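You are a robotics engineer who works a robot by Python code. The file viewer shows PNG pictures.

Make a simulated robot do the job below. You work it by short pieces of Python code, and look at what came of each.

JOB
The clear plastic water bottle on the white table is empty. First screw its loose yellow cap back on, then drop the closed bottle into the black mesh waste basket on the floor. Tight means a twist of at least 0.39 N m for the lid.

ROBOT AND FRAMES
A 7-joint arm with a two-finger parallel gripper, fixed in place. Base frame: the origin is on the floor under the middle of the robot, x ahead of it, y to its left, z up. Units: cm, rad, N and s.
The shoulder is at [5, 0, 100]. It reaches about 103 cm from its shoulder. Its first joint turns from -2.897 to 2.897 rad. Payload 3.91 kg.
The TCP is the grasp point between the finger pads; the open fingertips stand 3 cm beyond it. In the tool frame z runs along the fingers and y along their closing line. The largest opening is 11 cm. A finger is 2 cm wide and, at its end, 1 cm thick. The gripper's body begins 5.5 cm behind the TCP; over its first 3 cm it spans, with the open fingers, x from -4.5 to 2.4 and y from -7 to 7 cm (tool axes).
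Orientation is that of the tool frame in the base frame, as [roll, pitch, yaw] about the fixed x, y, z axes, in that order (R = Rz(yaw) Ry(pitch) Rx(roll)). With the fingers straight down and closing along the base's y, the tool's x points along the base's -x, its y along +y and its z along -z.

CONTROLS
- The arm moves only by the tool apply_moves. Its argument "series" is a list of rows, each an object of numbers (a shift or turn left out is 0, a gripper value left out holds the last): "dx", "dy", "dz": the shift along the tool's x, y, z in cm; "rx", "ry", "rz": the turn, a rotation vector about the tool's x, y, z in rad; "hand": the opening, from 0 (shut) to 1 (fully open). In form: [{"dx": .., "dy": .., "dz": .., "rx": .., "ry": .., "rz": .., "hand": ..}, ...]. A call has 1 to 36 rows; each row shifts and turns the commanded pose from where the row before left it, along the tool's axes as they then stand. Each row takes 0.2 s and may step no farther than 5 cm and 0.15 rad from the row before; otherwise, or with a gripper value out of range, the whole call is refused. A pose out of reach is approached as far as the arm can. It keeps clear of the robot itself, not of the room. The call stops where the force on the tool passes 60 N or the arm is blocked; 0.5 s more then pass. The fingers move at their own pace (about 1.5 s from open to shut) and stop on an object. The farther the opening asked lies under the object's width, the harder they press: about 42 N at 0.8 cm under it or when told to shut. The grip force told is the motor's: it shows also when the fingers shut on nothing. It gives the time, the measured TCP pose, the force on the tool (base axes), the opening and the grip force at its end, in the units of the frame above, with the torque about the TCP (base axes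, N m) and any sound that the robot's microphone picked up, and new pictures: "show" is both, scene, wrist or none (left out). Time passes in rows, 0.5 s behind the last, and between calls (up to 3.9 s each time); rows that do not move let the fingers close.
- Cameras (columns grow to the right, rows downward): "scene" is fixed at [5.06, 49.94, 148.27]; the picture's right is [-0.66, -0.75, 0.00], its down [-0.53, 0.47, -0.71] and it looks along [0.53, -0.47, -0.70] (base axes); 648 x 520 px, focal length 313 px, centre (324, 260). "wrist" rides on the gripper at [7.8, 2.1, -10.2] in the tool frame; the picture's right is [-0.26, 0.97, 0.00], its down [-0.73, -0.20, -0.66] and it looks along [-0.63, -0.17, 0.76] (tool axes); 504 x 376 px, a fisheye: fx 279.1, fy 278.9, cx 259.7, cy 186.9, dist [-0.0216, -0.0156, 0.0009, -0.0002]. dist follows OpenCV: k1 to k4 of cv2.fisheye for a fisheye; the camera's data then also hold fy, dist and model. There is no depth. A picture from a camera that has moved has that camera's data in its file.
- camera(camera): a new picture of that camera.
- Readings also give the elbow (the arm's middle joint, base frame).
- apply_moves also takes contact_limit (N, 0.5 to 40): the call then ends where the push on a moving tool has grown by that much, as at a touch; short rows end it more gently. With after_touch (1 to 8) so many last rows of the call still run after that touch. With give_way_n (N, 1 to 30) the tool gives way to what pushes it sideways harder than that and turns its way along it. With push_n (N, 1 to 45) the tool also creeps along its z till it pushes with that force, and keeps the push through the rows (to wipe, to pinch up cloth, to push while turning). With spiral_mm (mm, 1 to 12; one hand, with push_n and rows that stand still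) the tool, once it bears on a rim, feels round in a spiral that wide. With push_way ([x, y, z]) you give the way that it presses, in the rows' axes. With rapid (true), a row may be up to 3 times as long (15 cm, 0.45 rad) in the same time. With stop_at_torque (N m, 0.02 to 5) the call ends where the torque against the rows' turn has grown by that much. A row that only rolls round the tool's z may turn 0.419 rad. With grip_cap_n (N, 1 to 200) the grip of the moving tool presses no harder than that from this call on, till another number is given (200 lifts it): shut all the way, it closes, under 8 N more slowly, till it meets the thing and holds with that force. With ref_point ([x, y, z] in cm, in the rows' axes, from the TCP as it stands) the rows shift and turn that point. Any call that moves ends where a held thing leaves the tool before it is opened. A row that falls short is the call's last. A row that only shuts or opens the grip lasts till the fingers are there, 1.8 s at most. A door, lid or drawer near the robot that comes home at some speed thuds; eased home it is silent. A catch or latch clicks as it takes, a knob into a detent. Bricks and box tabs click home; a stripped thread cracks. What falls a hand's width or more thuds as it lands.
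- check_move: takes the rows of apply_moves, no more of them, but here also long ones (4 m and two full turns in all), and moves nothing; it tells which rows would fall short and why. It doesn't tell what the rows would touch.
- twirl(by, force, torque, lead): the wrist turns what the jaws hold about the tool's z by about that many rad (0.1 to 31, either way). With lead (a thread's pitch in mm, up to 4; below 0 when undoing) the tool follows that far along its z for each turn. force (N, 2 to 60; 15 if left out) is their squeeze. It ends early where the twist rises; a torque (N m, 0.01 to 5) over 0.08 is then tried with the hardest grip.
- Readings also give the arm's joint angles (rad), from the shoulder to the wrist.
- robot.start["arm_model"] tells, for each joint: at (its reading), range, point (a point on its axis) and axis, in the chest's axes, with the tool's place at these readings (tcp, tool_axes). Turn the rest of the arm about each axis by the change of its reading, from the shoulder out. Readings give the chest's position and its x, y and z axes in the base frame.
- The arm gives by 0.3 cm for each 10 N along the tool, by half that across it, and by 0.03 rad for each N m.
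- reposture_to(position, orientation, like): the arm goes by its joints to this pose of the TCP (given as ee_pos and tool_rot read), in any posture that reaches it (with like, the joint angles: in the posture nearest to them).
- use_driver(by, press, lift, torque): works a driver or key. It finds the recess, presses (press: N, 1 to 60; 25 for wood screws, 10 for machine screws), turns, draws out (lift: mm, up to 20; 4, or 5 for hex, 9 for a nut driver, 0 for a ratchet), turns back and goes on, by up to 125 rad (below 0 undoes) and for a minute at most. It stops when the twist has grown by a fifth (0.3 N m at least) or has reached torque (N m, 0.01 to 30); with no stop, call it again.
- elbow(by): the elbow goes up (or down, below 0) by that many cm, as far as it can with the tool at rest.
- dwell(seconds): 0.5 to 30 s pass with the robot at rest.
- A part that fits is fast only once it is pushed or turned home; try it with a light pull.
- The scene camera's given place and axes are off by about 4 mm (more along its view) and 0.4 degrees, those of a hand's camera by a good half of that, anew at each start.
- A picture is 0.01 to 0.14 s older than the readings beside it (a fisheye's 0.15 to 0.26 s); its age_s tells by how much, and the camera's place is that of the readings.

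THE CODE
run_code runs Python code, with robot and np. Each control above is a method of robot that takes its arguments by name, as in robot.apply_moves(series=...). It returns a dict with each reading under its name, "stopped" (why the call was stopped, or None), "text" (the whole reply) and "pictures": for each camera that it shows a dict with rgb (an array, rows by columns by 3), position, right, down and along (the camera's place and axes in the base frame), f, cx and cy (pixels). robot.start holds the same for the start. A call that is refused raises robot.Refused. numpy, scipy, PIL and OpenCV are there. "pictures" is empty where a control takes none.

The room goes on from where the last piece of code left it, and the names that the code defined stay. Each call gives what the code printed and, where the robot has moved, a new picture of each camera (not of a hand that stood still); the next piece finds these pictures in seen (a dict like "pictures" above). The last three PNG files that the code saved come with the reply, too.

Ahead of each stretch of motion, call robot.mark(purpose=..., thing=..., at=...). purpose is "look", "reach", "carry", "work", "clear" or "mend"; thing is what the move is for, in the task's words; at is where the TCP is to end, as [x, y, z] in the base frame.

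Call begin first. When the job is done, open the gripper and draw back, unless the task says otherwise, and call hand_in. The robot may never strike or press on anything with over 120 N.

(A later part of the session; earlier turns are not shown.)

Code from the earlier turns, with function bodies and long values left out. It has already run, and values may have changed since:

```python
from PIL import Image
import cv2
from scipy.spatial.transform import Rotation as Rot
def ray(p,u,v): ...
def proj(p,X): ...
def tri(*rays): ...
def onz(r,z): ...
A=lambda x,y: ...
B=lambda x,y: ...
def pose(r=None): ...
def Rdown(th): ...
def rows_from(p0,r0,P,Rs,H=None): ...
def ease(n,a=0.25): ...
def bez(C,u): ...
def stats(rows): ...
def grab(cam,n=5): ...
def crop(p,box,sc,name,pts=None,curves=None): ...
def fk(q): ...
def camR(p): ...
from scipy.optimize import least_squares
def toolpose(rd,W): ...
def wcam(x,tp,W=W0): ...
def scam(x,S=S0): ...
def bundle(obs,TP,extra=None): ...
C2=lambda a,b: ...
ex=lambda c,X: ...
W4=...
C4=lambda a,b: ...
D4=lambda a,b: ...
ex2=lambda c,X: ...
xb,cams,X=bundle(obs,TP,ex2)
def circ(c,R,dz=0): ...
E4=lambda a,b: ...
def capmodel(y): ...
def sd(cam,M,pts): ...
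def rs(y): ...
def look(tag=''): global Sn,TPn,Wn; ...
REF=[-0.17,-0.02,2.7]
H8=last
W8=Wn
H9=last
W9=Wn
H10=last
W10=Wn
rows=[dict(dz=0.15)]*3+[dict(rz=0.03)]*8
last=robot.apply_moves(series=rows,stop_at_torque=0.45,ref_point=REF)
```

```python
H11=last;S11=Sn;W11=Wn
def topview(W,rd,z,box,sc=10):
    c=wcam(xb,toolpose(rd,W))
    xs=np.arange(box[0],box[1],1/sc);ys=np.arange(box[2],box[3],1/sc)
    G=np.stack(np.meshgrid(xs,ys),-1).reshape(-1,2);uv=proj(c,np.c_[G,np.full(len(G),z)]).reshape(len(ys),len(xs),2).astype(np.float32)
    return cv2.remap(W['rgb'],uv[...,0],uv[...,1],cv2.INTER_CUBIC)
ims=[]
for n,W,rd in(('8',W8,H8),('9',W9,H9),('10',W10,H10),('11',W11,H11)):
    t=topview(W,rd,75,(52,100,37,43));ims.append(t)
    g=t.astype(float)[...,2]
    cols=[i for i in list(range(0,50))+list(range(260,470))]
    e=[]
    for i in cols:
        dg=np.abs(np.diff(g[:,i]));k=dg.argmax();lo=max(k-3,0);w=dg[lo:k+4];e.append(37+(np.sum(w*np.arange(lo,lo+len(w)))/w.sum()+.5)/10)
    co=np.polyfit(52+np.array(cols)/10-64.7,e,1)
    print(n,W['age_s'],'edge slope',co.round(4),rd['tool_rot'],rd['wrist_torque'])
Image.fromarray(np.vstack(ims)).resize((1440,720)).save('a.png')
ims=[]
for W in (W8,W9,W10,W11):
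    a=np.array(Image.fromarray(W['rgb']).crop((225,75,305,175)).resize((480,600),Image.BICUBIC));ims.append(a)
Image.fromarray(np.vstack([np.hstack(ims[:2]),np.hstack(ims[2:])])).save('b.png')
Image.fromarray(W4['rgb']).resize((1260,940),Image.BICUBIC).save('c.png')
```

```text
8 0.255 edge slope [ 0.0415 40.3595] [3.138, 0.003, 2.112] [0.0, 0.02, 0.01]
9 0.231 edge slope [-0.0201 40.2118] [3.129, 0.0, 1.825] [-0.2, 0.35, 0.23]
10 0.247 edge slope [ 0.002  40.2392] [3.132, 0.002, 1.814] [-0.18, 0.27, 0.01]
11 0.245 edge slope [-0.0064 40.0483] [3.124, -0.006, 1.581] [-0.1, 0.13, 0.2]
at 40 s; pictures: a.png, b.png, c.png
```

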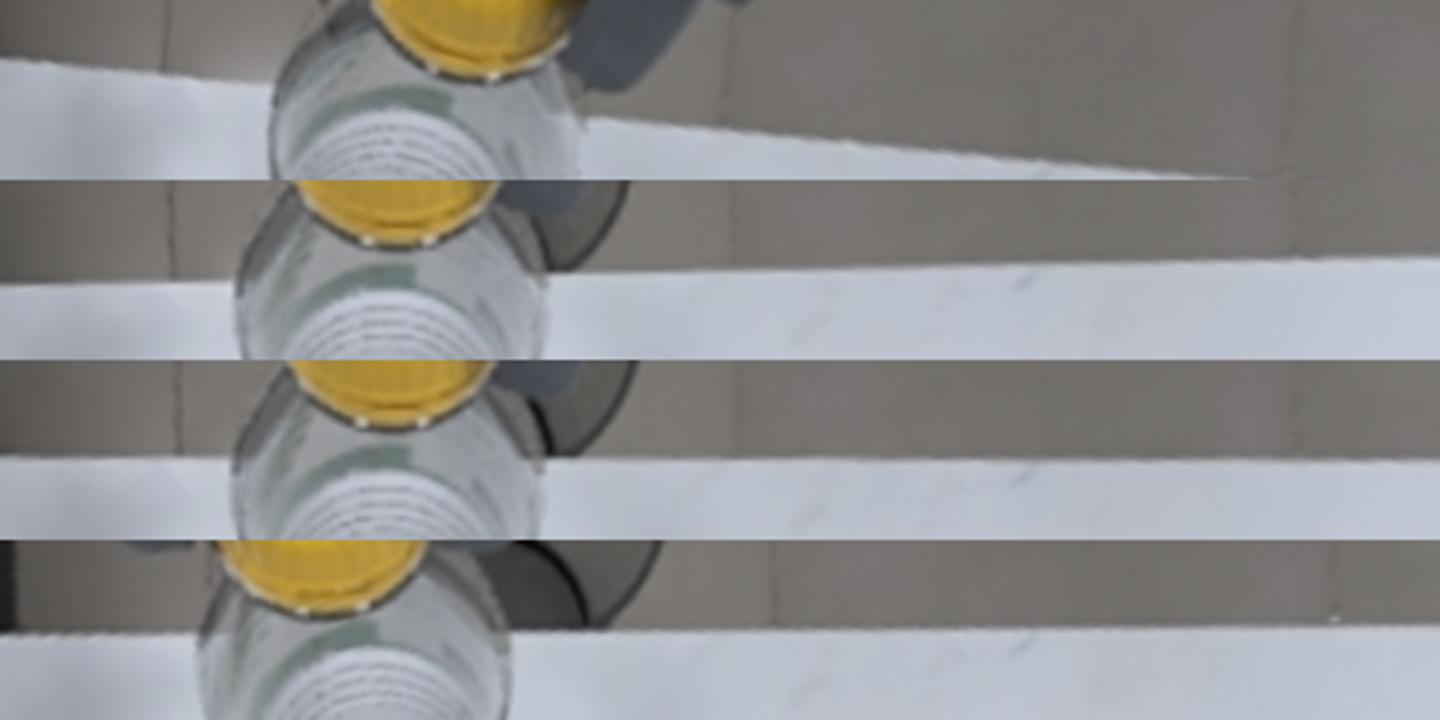

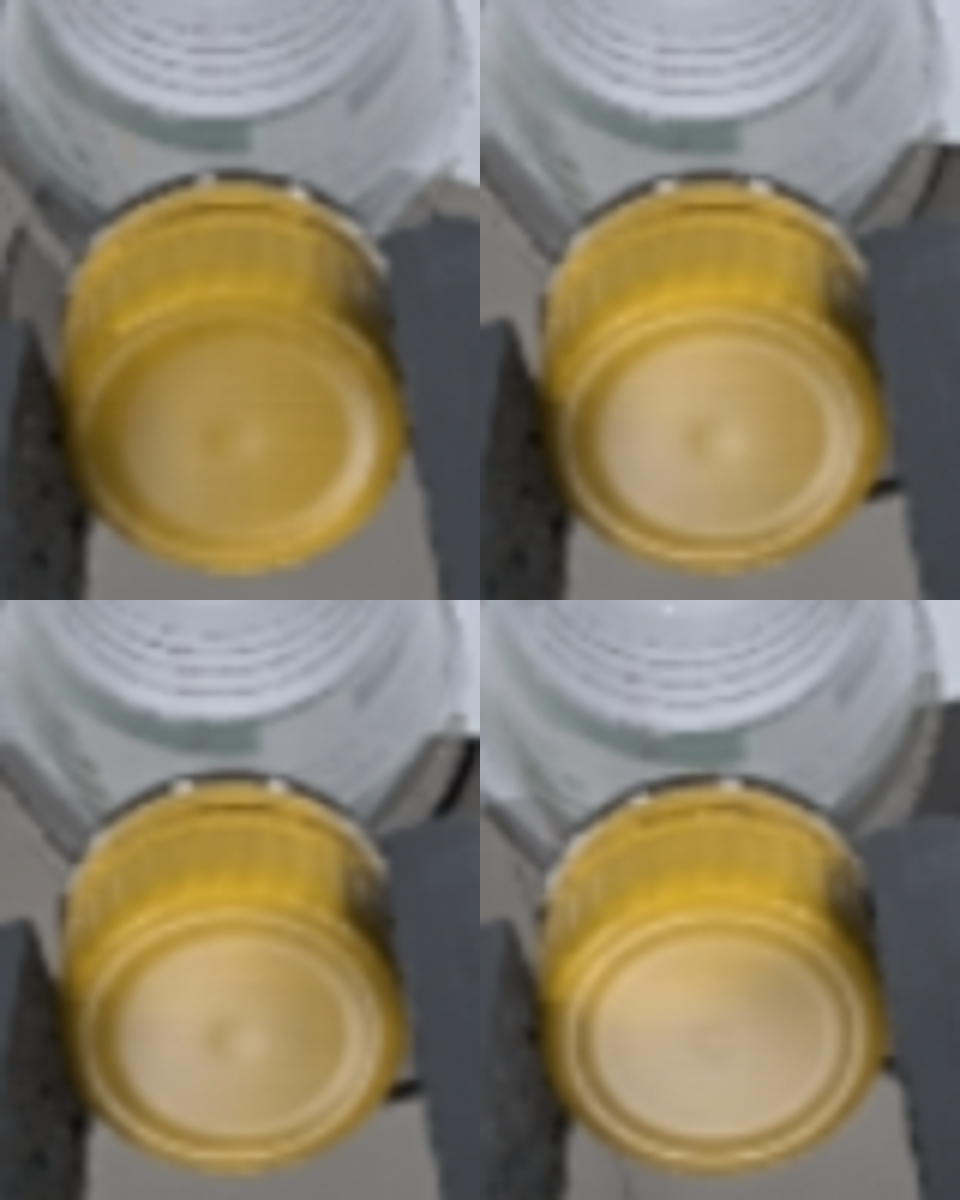

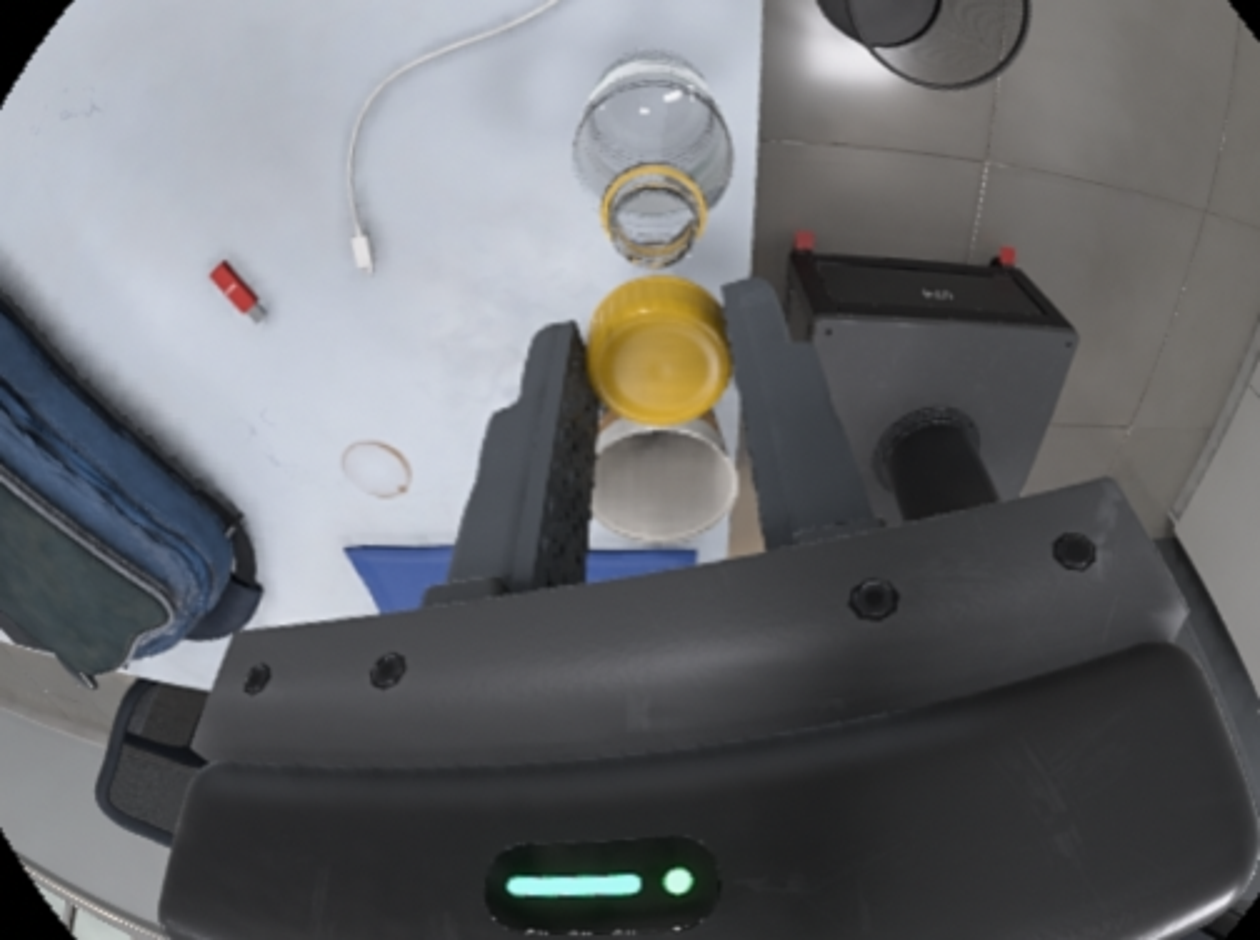

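```python
last=robot.apply_moves(series=[dict(dz=0.07)]*3+[{}]*4);print(last['text'])
```

```text
time: 41.9
ee_pos: [64.69, 46.27, 98.41]
tool_rot: [3.122, -0.007, 1.572]
contact_force: [-0.7, -0.2, 55.9]
mean force: [-0.45, -0.4, 56.34]
wrist_torque: [-0.1, 0.17, 0.06]
opening: 3.02
gripper_force: 42.3
joint angles: [-0.684, 0.902, -0.054, 0.871, 0.037, 1.351, 2.213]
elbow: [32.8, 22.3, 122.75]
joints allow a turn about the tool's z of: [0.873, -5.585]
chest position: [-0.1, -0.02, 99.87]
chest axes: [[1.0, -0.0002, 0.0012], [0.0002, 1.0, 0.0009], [-0.0012, -0.0009, 1.0]]
at 42 s; pictures: scene, wrist
```

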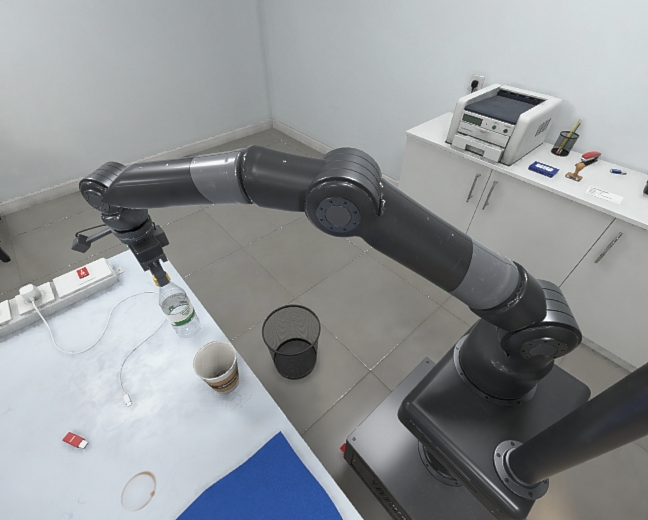

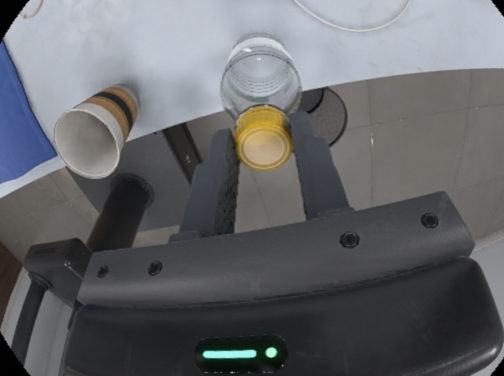

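```python
H12=last;W12=grab('wrist');S12=grab('scene')
rows=[dict(rz=a,dz=0.005) for a in (0.03,0.03,0.03,0.03,0.04,0.05,0.07,0.09)]
last=robot.apply_moves(series=rows,stop_at_torque=0.40,ref_point=REF);print(last['text'])
look();H13=last;W13=Wn;S13=Sn
ims=[np.array(Image.fromarray(W['rgb']).crop((215,25,310,175)).resize((570,900),Image.BICUBIC)) for W in (W12,W13)]
Image.fromarray(np.hstack(ims)).save('a.png')
```

```text
time: 42.9
ee_pos: [64.8, 46.38, 98.5]
tool_rot: [3.121, -0.009, 1.544]
contact_force: [0.3, -0.2, 6.2]
wrist_torque: [-0.05, 0.02, 0.01]
opening: 3.02
gripper_force: 42.2
joint angles: [-0.686, 0.899, -0.061, 0.873, 0.044, 1.349, 2.236]
elbow: [32.4, 22.51, 122.97]
joints allow a turn about the tool's z of: [0.873, -5.585]
chest position: [-0.06, -0.1, 99.94]
chest axes: [[1.0, -0.0002, 0.0001], [0.0002, 1.0, 0.0], [-0.0001, 0.0, 1.0]]
stopped in row 3: the torque grew by the amount asked; the commanded pose is now the measured one
tcp [64.87 46.39 98.48] [ 3.1216 -0.0094  1.5448] cap [64.89 46.23 96.4 ]
at 43 s; pictures: scene, wrist, b.png, a.png
```

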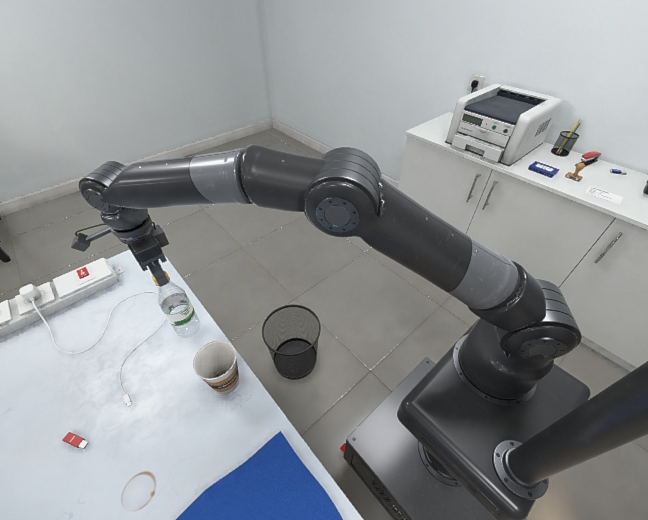

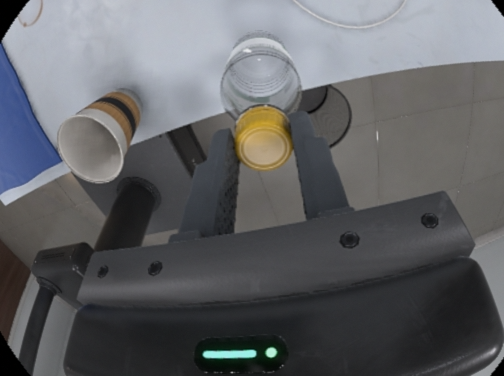

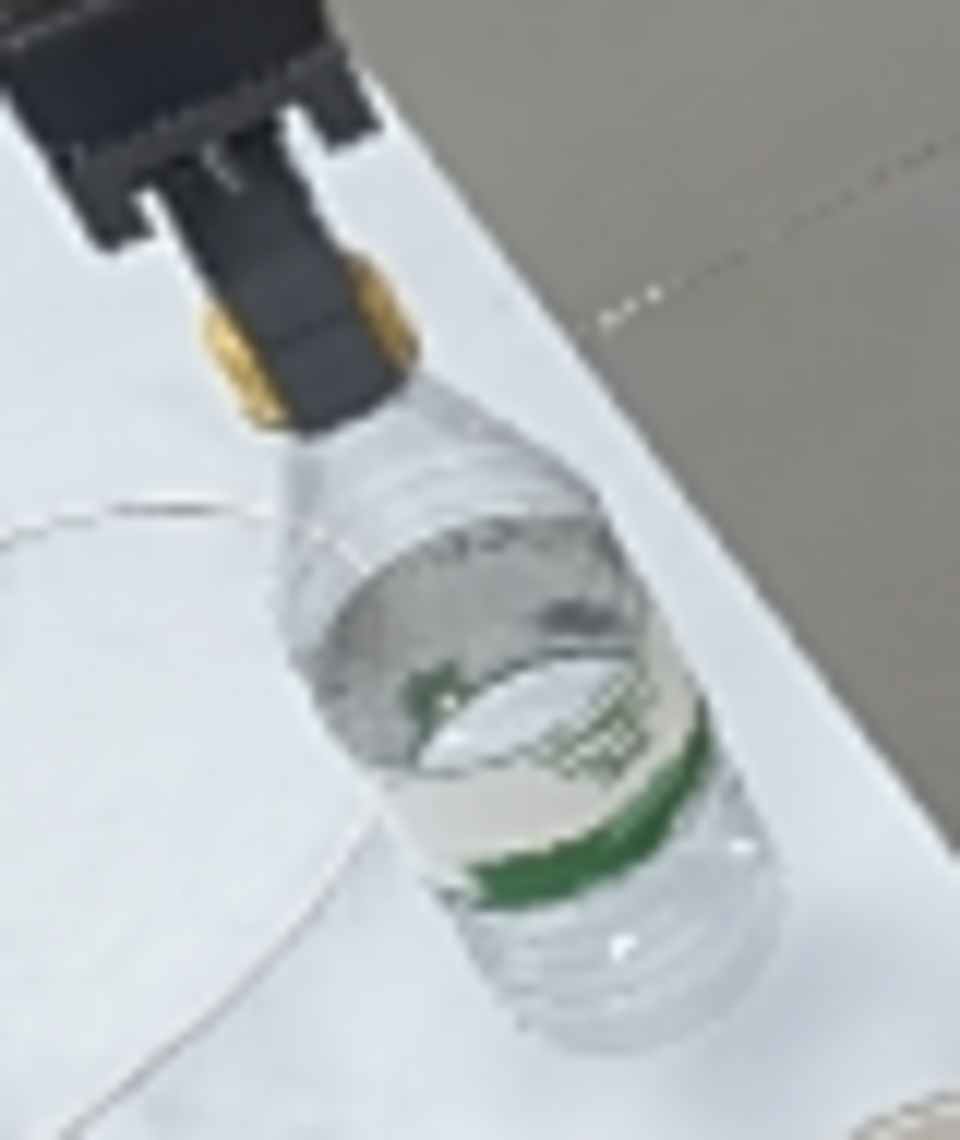

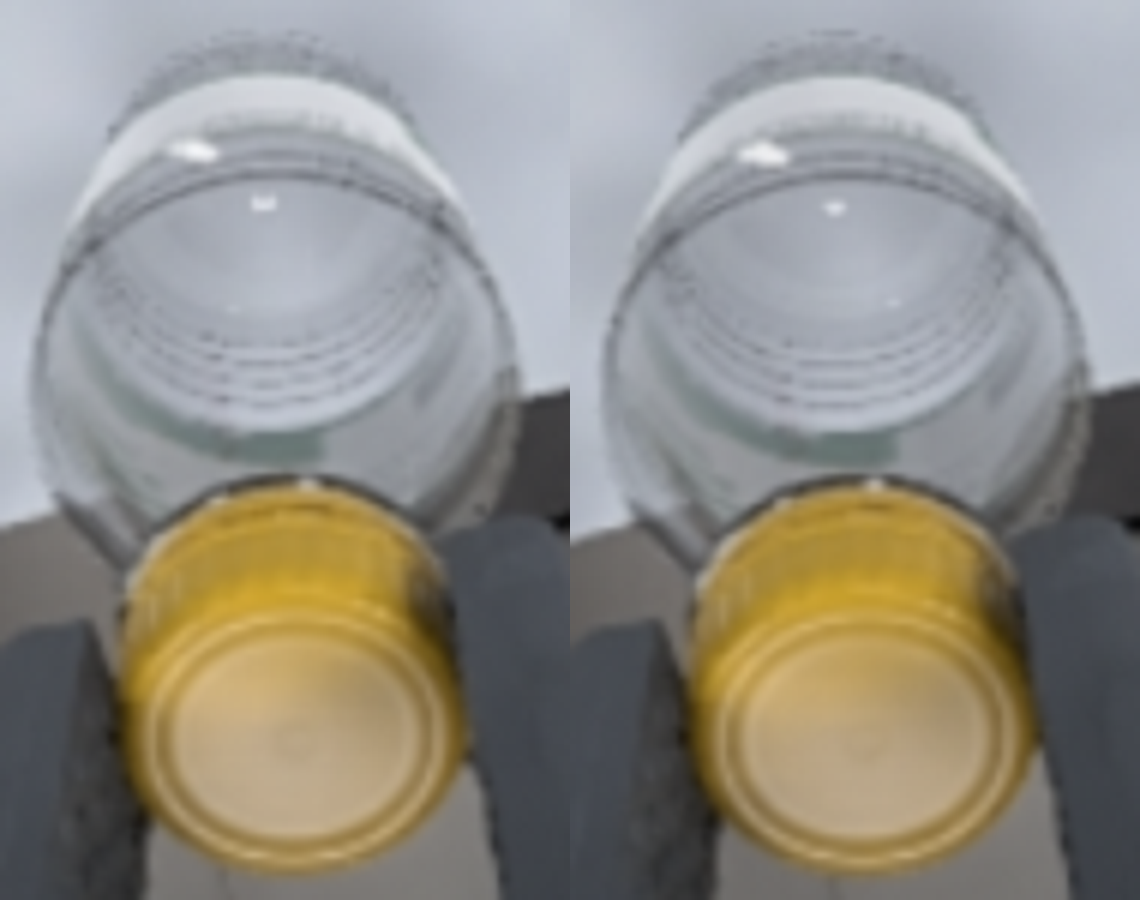

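```python
last=robot.dwell(seconds=0.5);print(last['text'])
H14=last;W14=grab('wrist',8)
from scipy.ndimage import map_coordinates,gaussian_filter1d
def edges(W,yrow):
    im=W['rgb'].astype(float);xs=np.arange(262,277,.05)
    pr=np.mean([map_coordinates(im[...,0],[np.full_like(xs,y),xs],order=3) for y in np.arange(yrow-1,yrow+1.1,.5)],0)
    lo,hi=pr[:40].mean(),pr[-60:].mean();e=xs[0]+.05*np.sum((hi-pr)/(hi-lo))
    xx=np.arange(243,277);ys=np.arange(49,62,.05);yy=[]
    for x in xx: yy.append(ys[gaussian_filter1d(map_coordinates(im.mean(2),[ys,np.full_like(ys,x)],order=3),6).argmin()])
    c=np.polyfit(xx,yy,2);return round(e,2),round(-c[1]/2/c[0],2),round(e+c[1]/2/c[0],2)
for n,W,y in(('8',W8,97),('9',W9,97),('10',W10,97.3),('11',W11,99),('12',W12,99),('13',W13,99),('14',W14,99)): print(n,edges(W,y))
ims=[np.array(Image.fromarray(W['rgb']).crop((215,80,310,115)).resize((1140,420),Image.BICUBIC)) for W in (W12,W13,W14)]
Image.fromarray(np.vstack(ims)).save('a.png')
```

```text
time: 43.4
ee_pos: [64.8, 46.38, 98.5]
tool_rot: [3.121, -0.009, 1.544]
contact_force: [0.0, -0.6, 7.0]
mean force: [0.04, -0.35, 6.32]
wrist_torque: [-0.01, 0.02, -0.02]
opening: 3.02
gripper_force: 42.4
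joint angles: [-0.688, 0.899, -0.061, 0.873, 0.044, 1.349, 2.238]
elbow: [32.4, 22.51, 122.97]
chest position: [-0.06, -0.1, 99.94]
chest axes: [[1.0, -0.0002, 0.0001], [0.0002, 1.0, 0.0], [-0.0001, 0.0, 1.0]]
8 (np.float64(266.3), np.float64(262.19), np.float64(4.11))
9 (np.float64(267.52), np.float64(262.5), np.float64(5.02))
10 (np.float64(267.33), np.float64(261.95), np.float64(5.38))
11 (np.float64(268.56), np.float64(260.96), np.float64(7.6))
12 (np.float64(268.25), np.float64(260.94), np.float64(7.31))
13 (np.float64(268.57), np.float64(261.14), np.float64(7.44))
14 (np.float64(268.64), np.float64(261.13), np.float64(7.51))
at 43 s; pictures: scene, wrist, a.png
```

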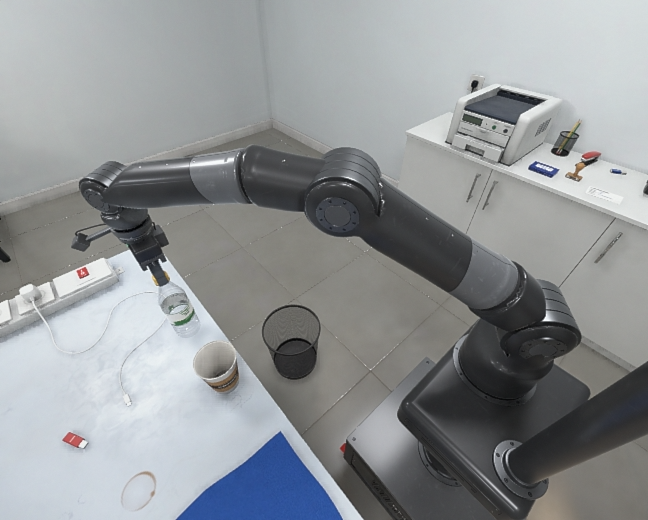

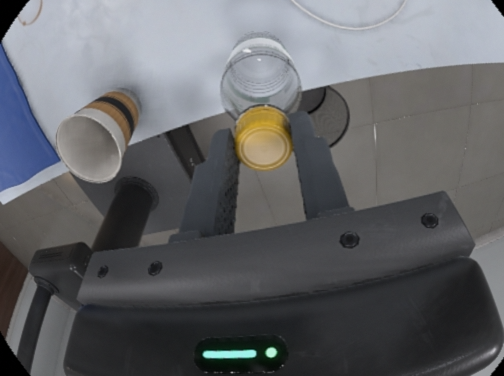

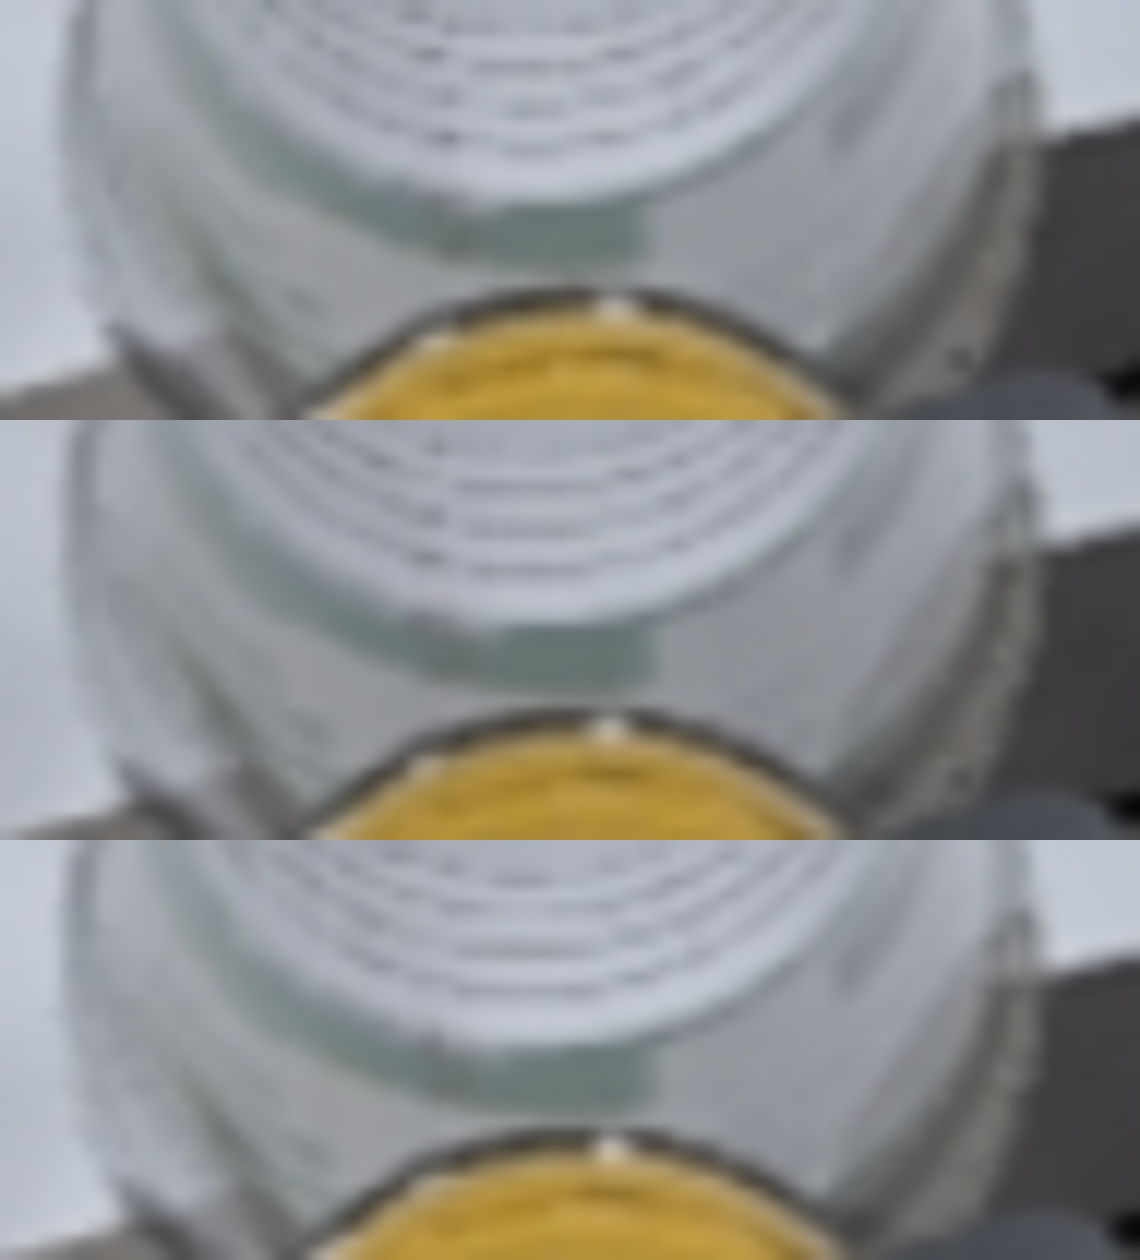

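```python
rimS=[A(*q) for q in [(713,450),(1000,445),(860,327),(850,574),(760,362),(965,365),(750,540),(960,530)]]
F=lambda a,b:(a/2.5-.5,b/2.5-.5)
rim0=[F(*q) for q in [(542,165),(712,160),(628,240),(568,218),(690,215)]]
rim4=[F(*q) for q in [(945,87),(1027,15),(1005,62),(885,66)]]
def rr(y):
    return np.array([np.linalg.norm(onz(ray(cams[c],*uv),y[2])[:2]-y[:2])-y[3] for c,L in(('S',rimS),('W0',rim0),('W4',rim4)) for uv in L])
so=least_squares(rr,[72,10,28,13]);print(so.x.round(2),so.fun.round(2));bk=so.x
p0,r0=pose()
tgt=np.array([bk[0],bk[1],47.0])
u=ease(27,0.25)
P=bez([p0,p0+[0,0,9],(70,18,111),(bk[0],bk[1],95),tgt],u)
TH3=np.pi-1.544
dr=(r0.inv()*Rdown(TH3)).as_rotvec()
Rs=[r0*Rot.from_rotvec(dr*np.clip((x-.02)/.4,0,1)) for x in u]
rows=rows_from(p0,r0,P,Rs);print(stats(rows),dr);print(P.round(1))
print(robot.check_move(series=rows)['text'])
```

```text
[73.23  9.76 27.27 12.67] [ 0.11  0.15  0.28 -0.02  0.48  0.08 -0.    0.09  0.29  0.01 -0.5  -0.2
 -0.33 -0.24  0.03 -0.38  0.14]
(np.float64(3.8202682062822064), np.float64(0.0025405591726906916)) [ 0.02059251 -0.00899968 -0.00009267]
[[ 64.8  46.4  98.9]
 [ 64.9  46.  100.2]
 [ 65.1  44.7 101.8]
 [ 65.5  42.5 103.3]
 [ 66.2  39.4 104.4]
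 [ 66.9  35.8 104.8]
 [ 67.7  32.1 104.6]
 [ 68.4  28.5 103.6]
 [ 69.2  25.2 101.9]
 [ 69.9  22.2  99.6]
 [ 70.5  19.6  96.9]
 [ 71.   17.5  93.8]
 [ 71.5  15.7  90.4]
 [ 71.9  14.3  86.9]
 [ 72.2  13.2  83.2]
 [ 72.4  12.3  79.5]
 [ 72.6  11.6  75.8]
 [ 72.8  11.   72. ]
 [ 72.9  10.6  68.2]
 [ 73.   10.3  64.4]
 [ 73.1  10.1  60.6]
 [ 73.2   9.9  56.9]
 [ 73.2   9.8  53.6]
 [ 73.2   9.8  50.8]
 [ 73.2   9.8  48.8]
 [ 73.2   9.8  47.4]
 [ 73.2   9.8  47. ]]
every row is in reach
at 43 s; pictures: scene, wrist
```

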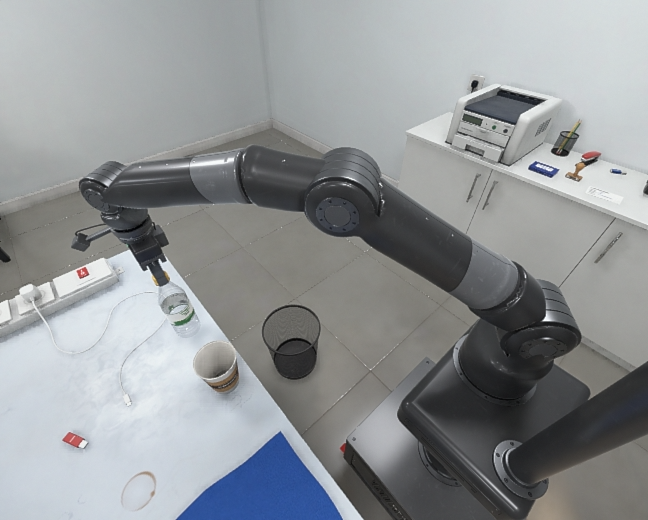

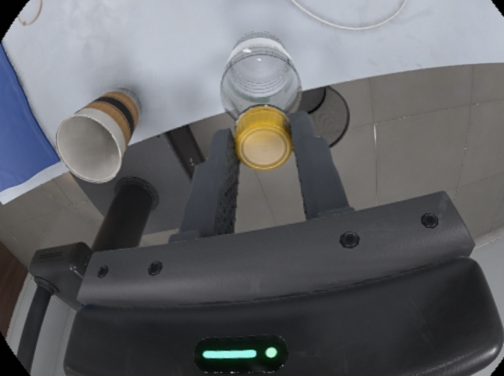

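```python
robot.mark(purpose='carry',thing='closed bottle',at=tgt.round(1).tolist())
last=robot.apply_moves(series=rows);print(last['text'])
Sn=grab('scene');crop(Sn,(230,250,360,400),7,'a.png')
```

```text
time: 49.2
ee_pos: [72.91, 9.75, 46.73]
tool_rot: [-3.137, 0.002, 1.537]
contact_force: [1.1, -0.4, -0.1]
wrist_torque: [-0.01, 0.01, 0.02]
opening: 3.02
gripper_force: 41.5
joint angles: [-0.175, 1.539, -0.065, 0.979, 0.106, 0.63, 1.689]
elbow: [46.43, 7.35, 97.71]
joints allow a turn about the tool's z of: [1.571, -5.236]
chest position: [-0.05, -0.1, 99.94]
chest axes: [[1.0, -0.0002, -0.0001], [0.0002, 1.0, 0.0], [0.0001, 0.0, 1.0]]
at 49 s; pictures: scene, wrist, a.png
```

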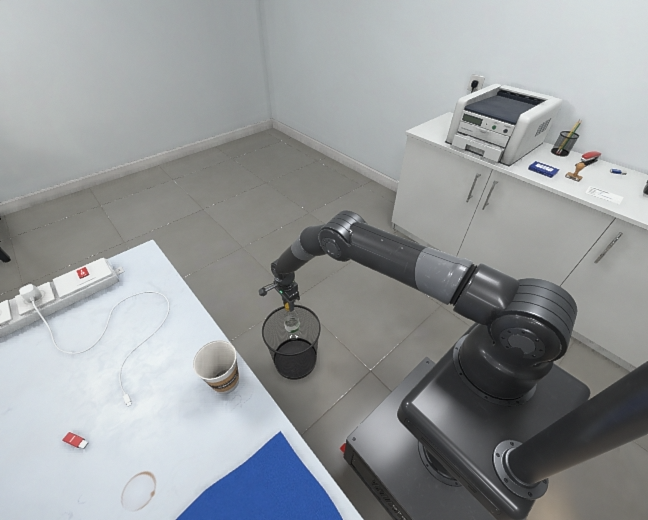

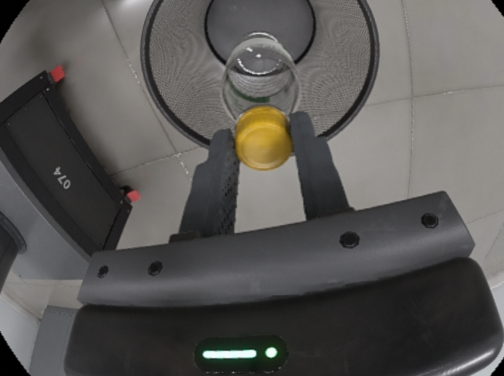

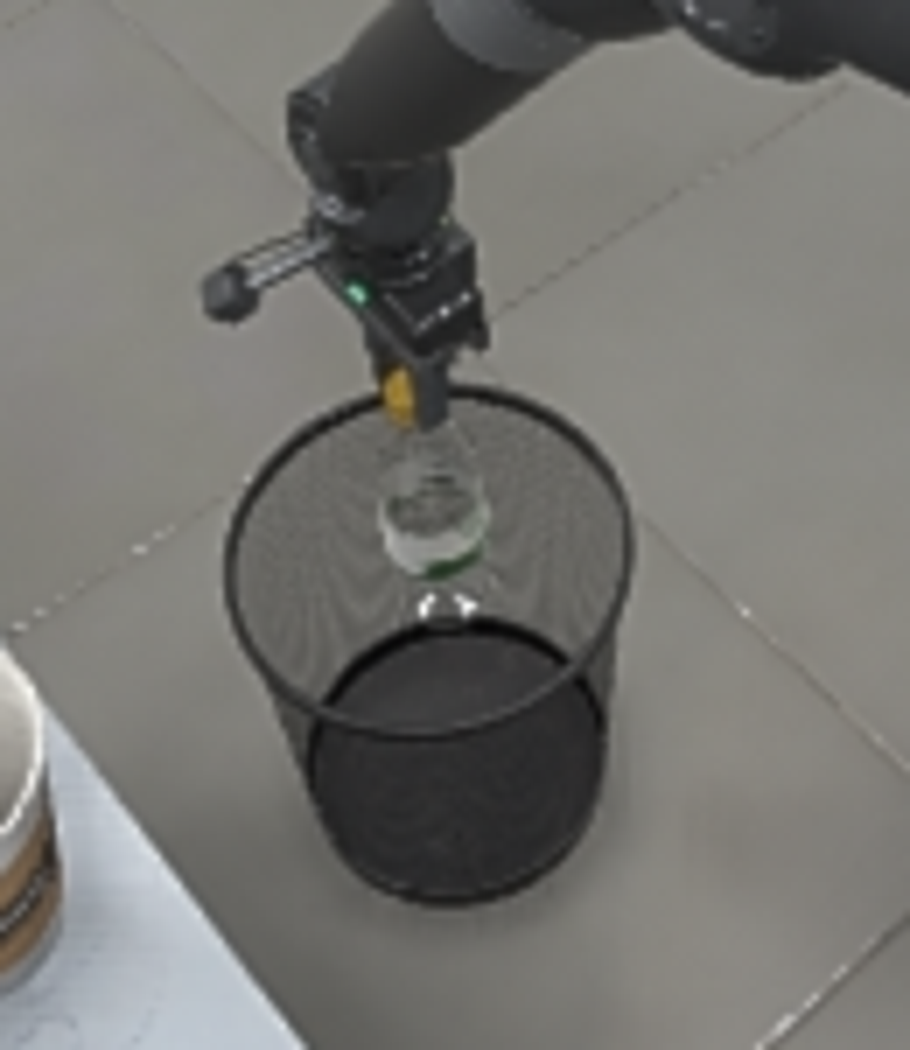

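```python
p0,r0=pose()
tgt=p0+[-4,0,25]
u=ease(10,0.35)
rows=[dict(hand=0.8)]*4+rows_from(p0,r0,[p0+(tgt-p0)*x for x in u],[r0]*len(u))
print(stats(rows[4:]))
robot.mark(purpose='clear',thing='closed bottle',at=tgt.round(1).tolist())
last=robot.apply_moves(series=rows);print(last['text'])
Sn=grab('scene');Wn=grab('wrist');crop(Sn,(250,290,335,390),10,'a.png');crop(Wn,(180,0,340,120),7,'b.png')
```

```text
(np.float64(3.3784515102812107), np.float64(0.0))
time: 53.1
ee_pos: [68.96, 9.66, 71.79]
tool_rot: [-3.139, 0.002, 1.537]
contact_force: [-0.2, -0.2, 0.3]
wrist_torque: [0.0, 0.01, 0.02]
opening: 8.77
gripper_force: 0.0
joint angles: [-0.202, 0.956, -0.077, 1.508, 0.098, 0.682, 1.684]
elbow: [40.82, 7.28, 121.05]
joints allow a turn about the tool's z of: [1.92, -5.411]
chest position: [-0.06, -0.1, 99.94]
chest axes: [[1.0, -0.0002, 0.0], [0.0002, 1.0, 0.0], [0.0, 0.0, 1.0]]
heard: thud
at 53 s; pictures: scene, wrist, a.png, b.png
```

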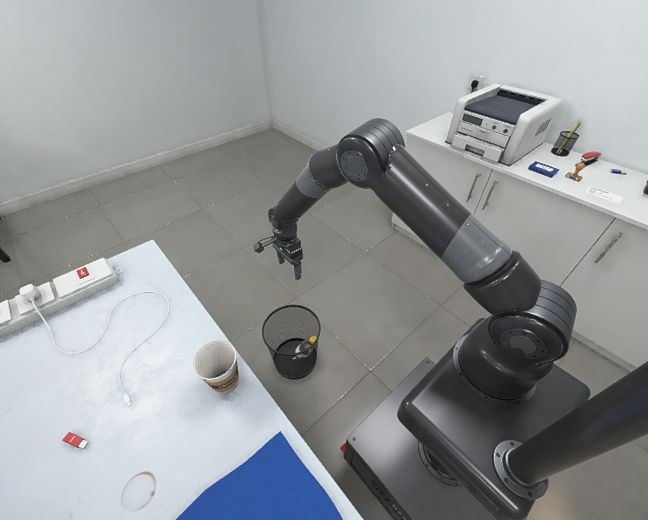

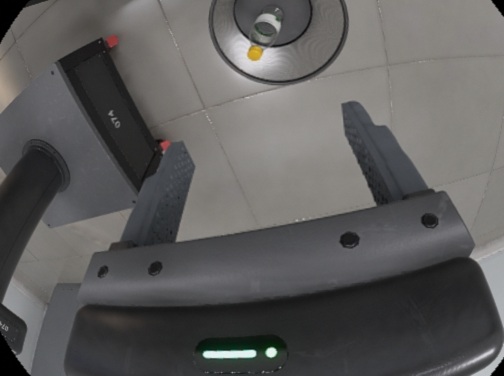

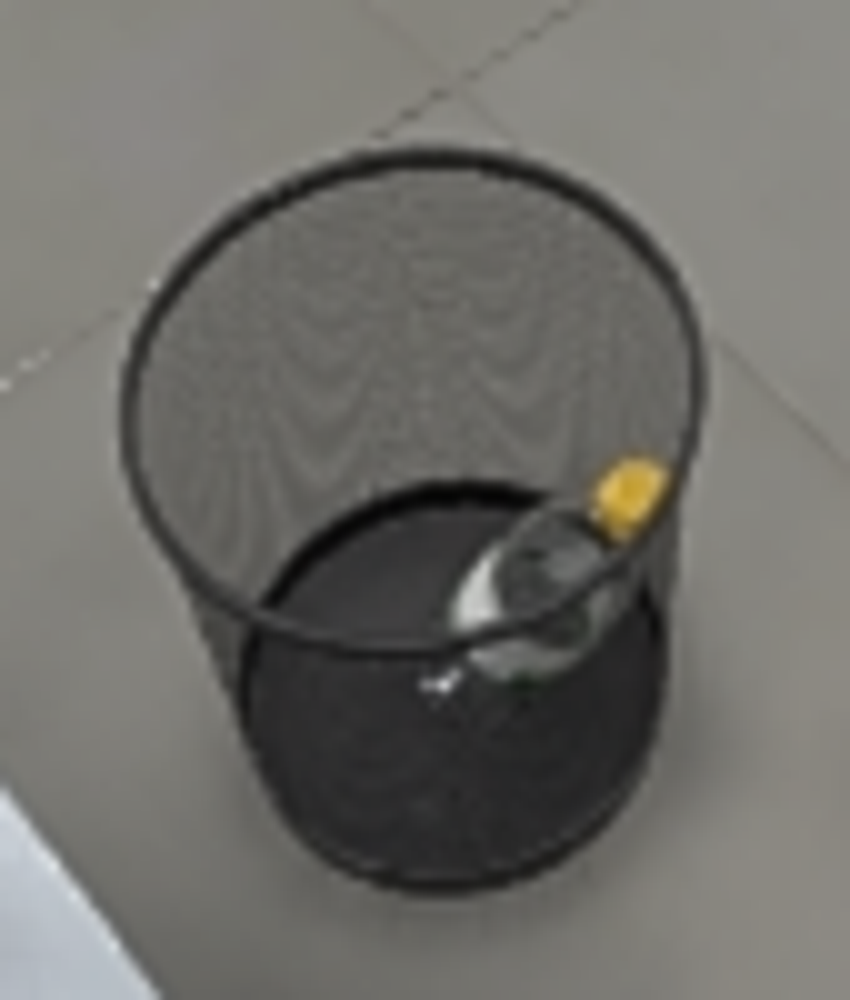

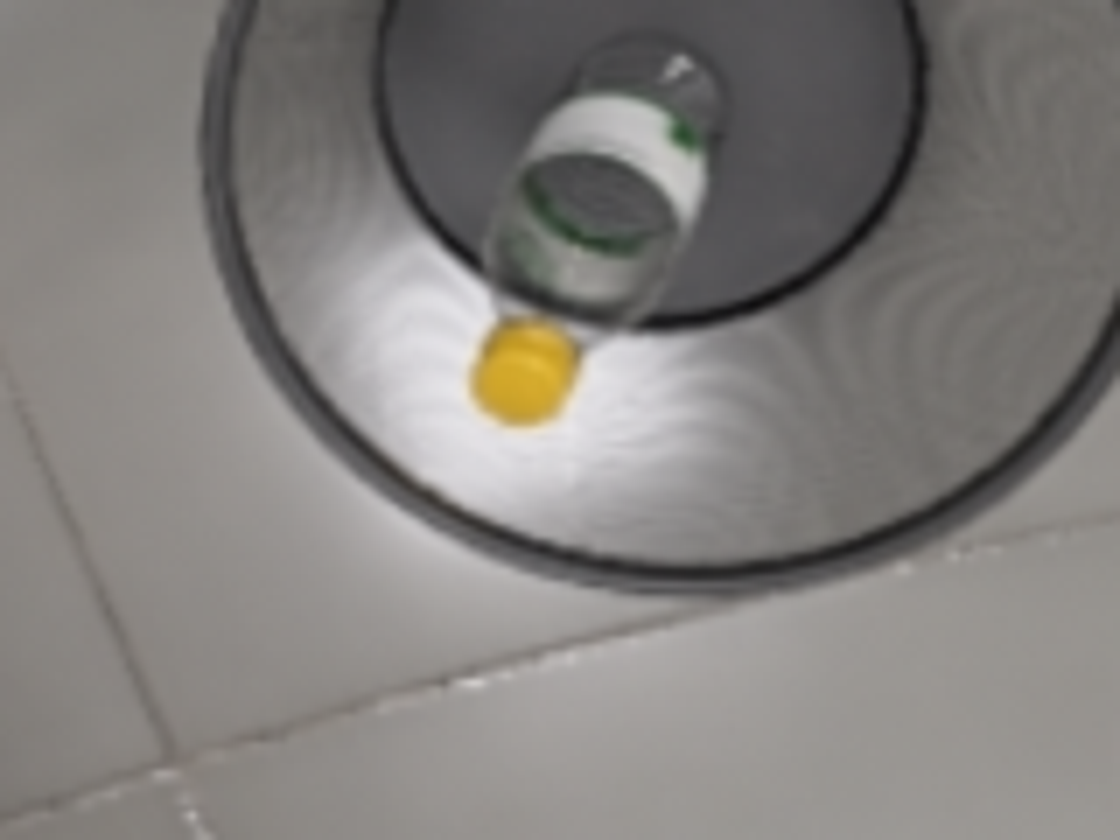

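Request:
hand_in()

```text
Handed in.
```

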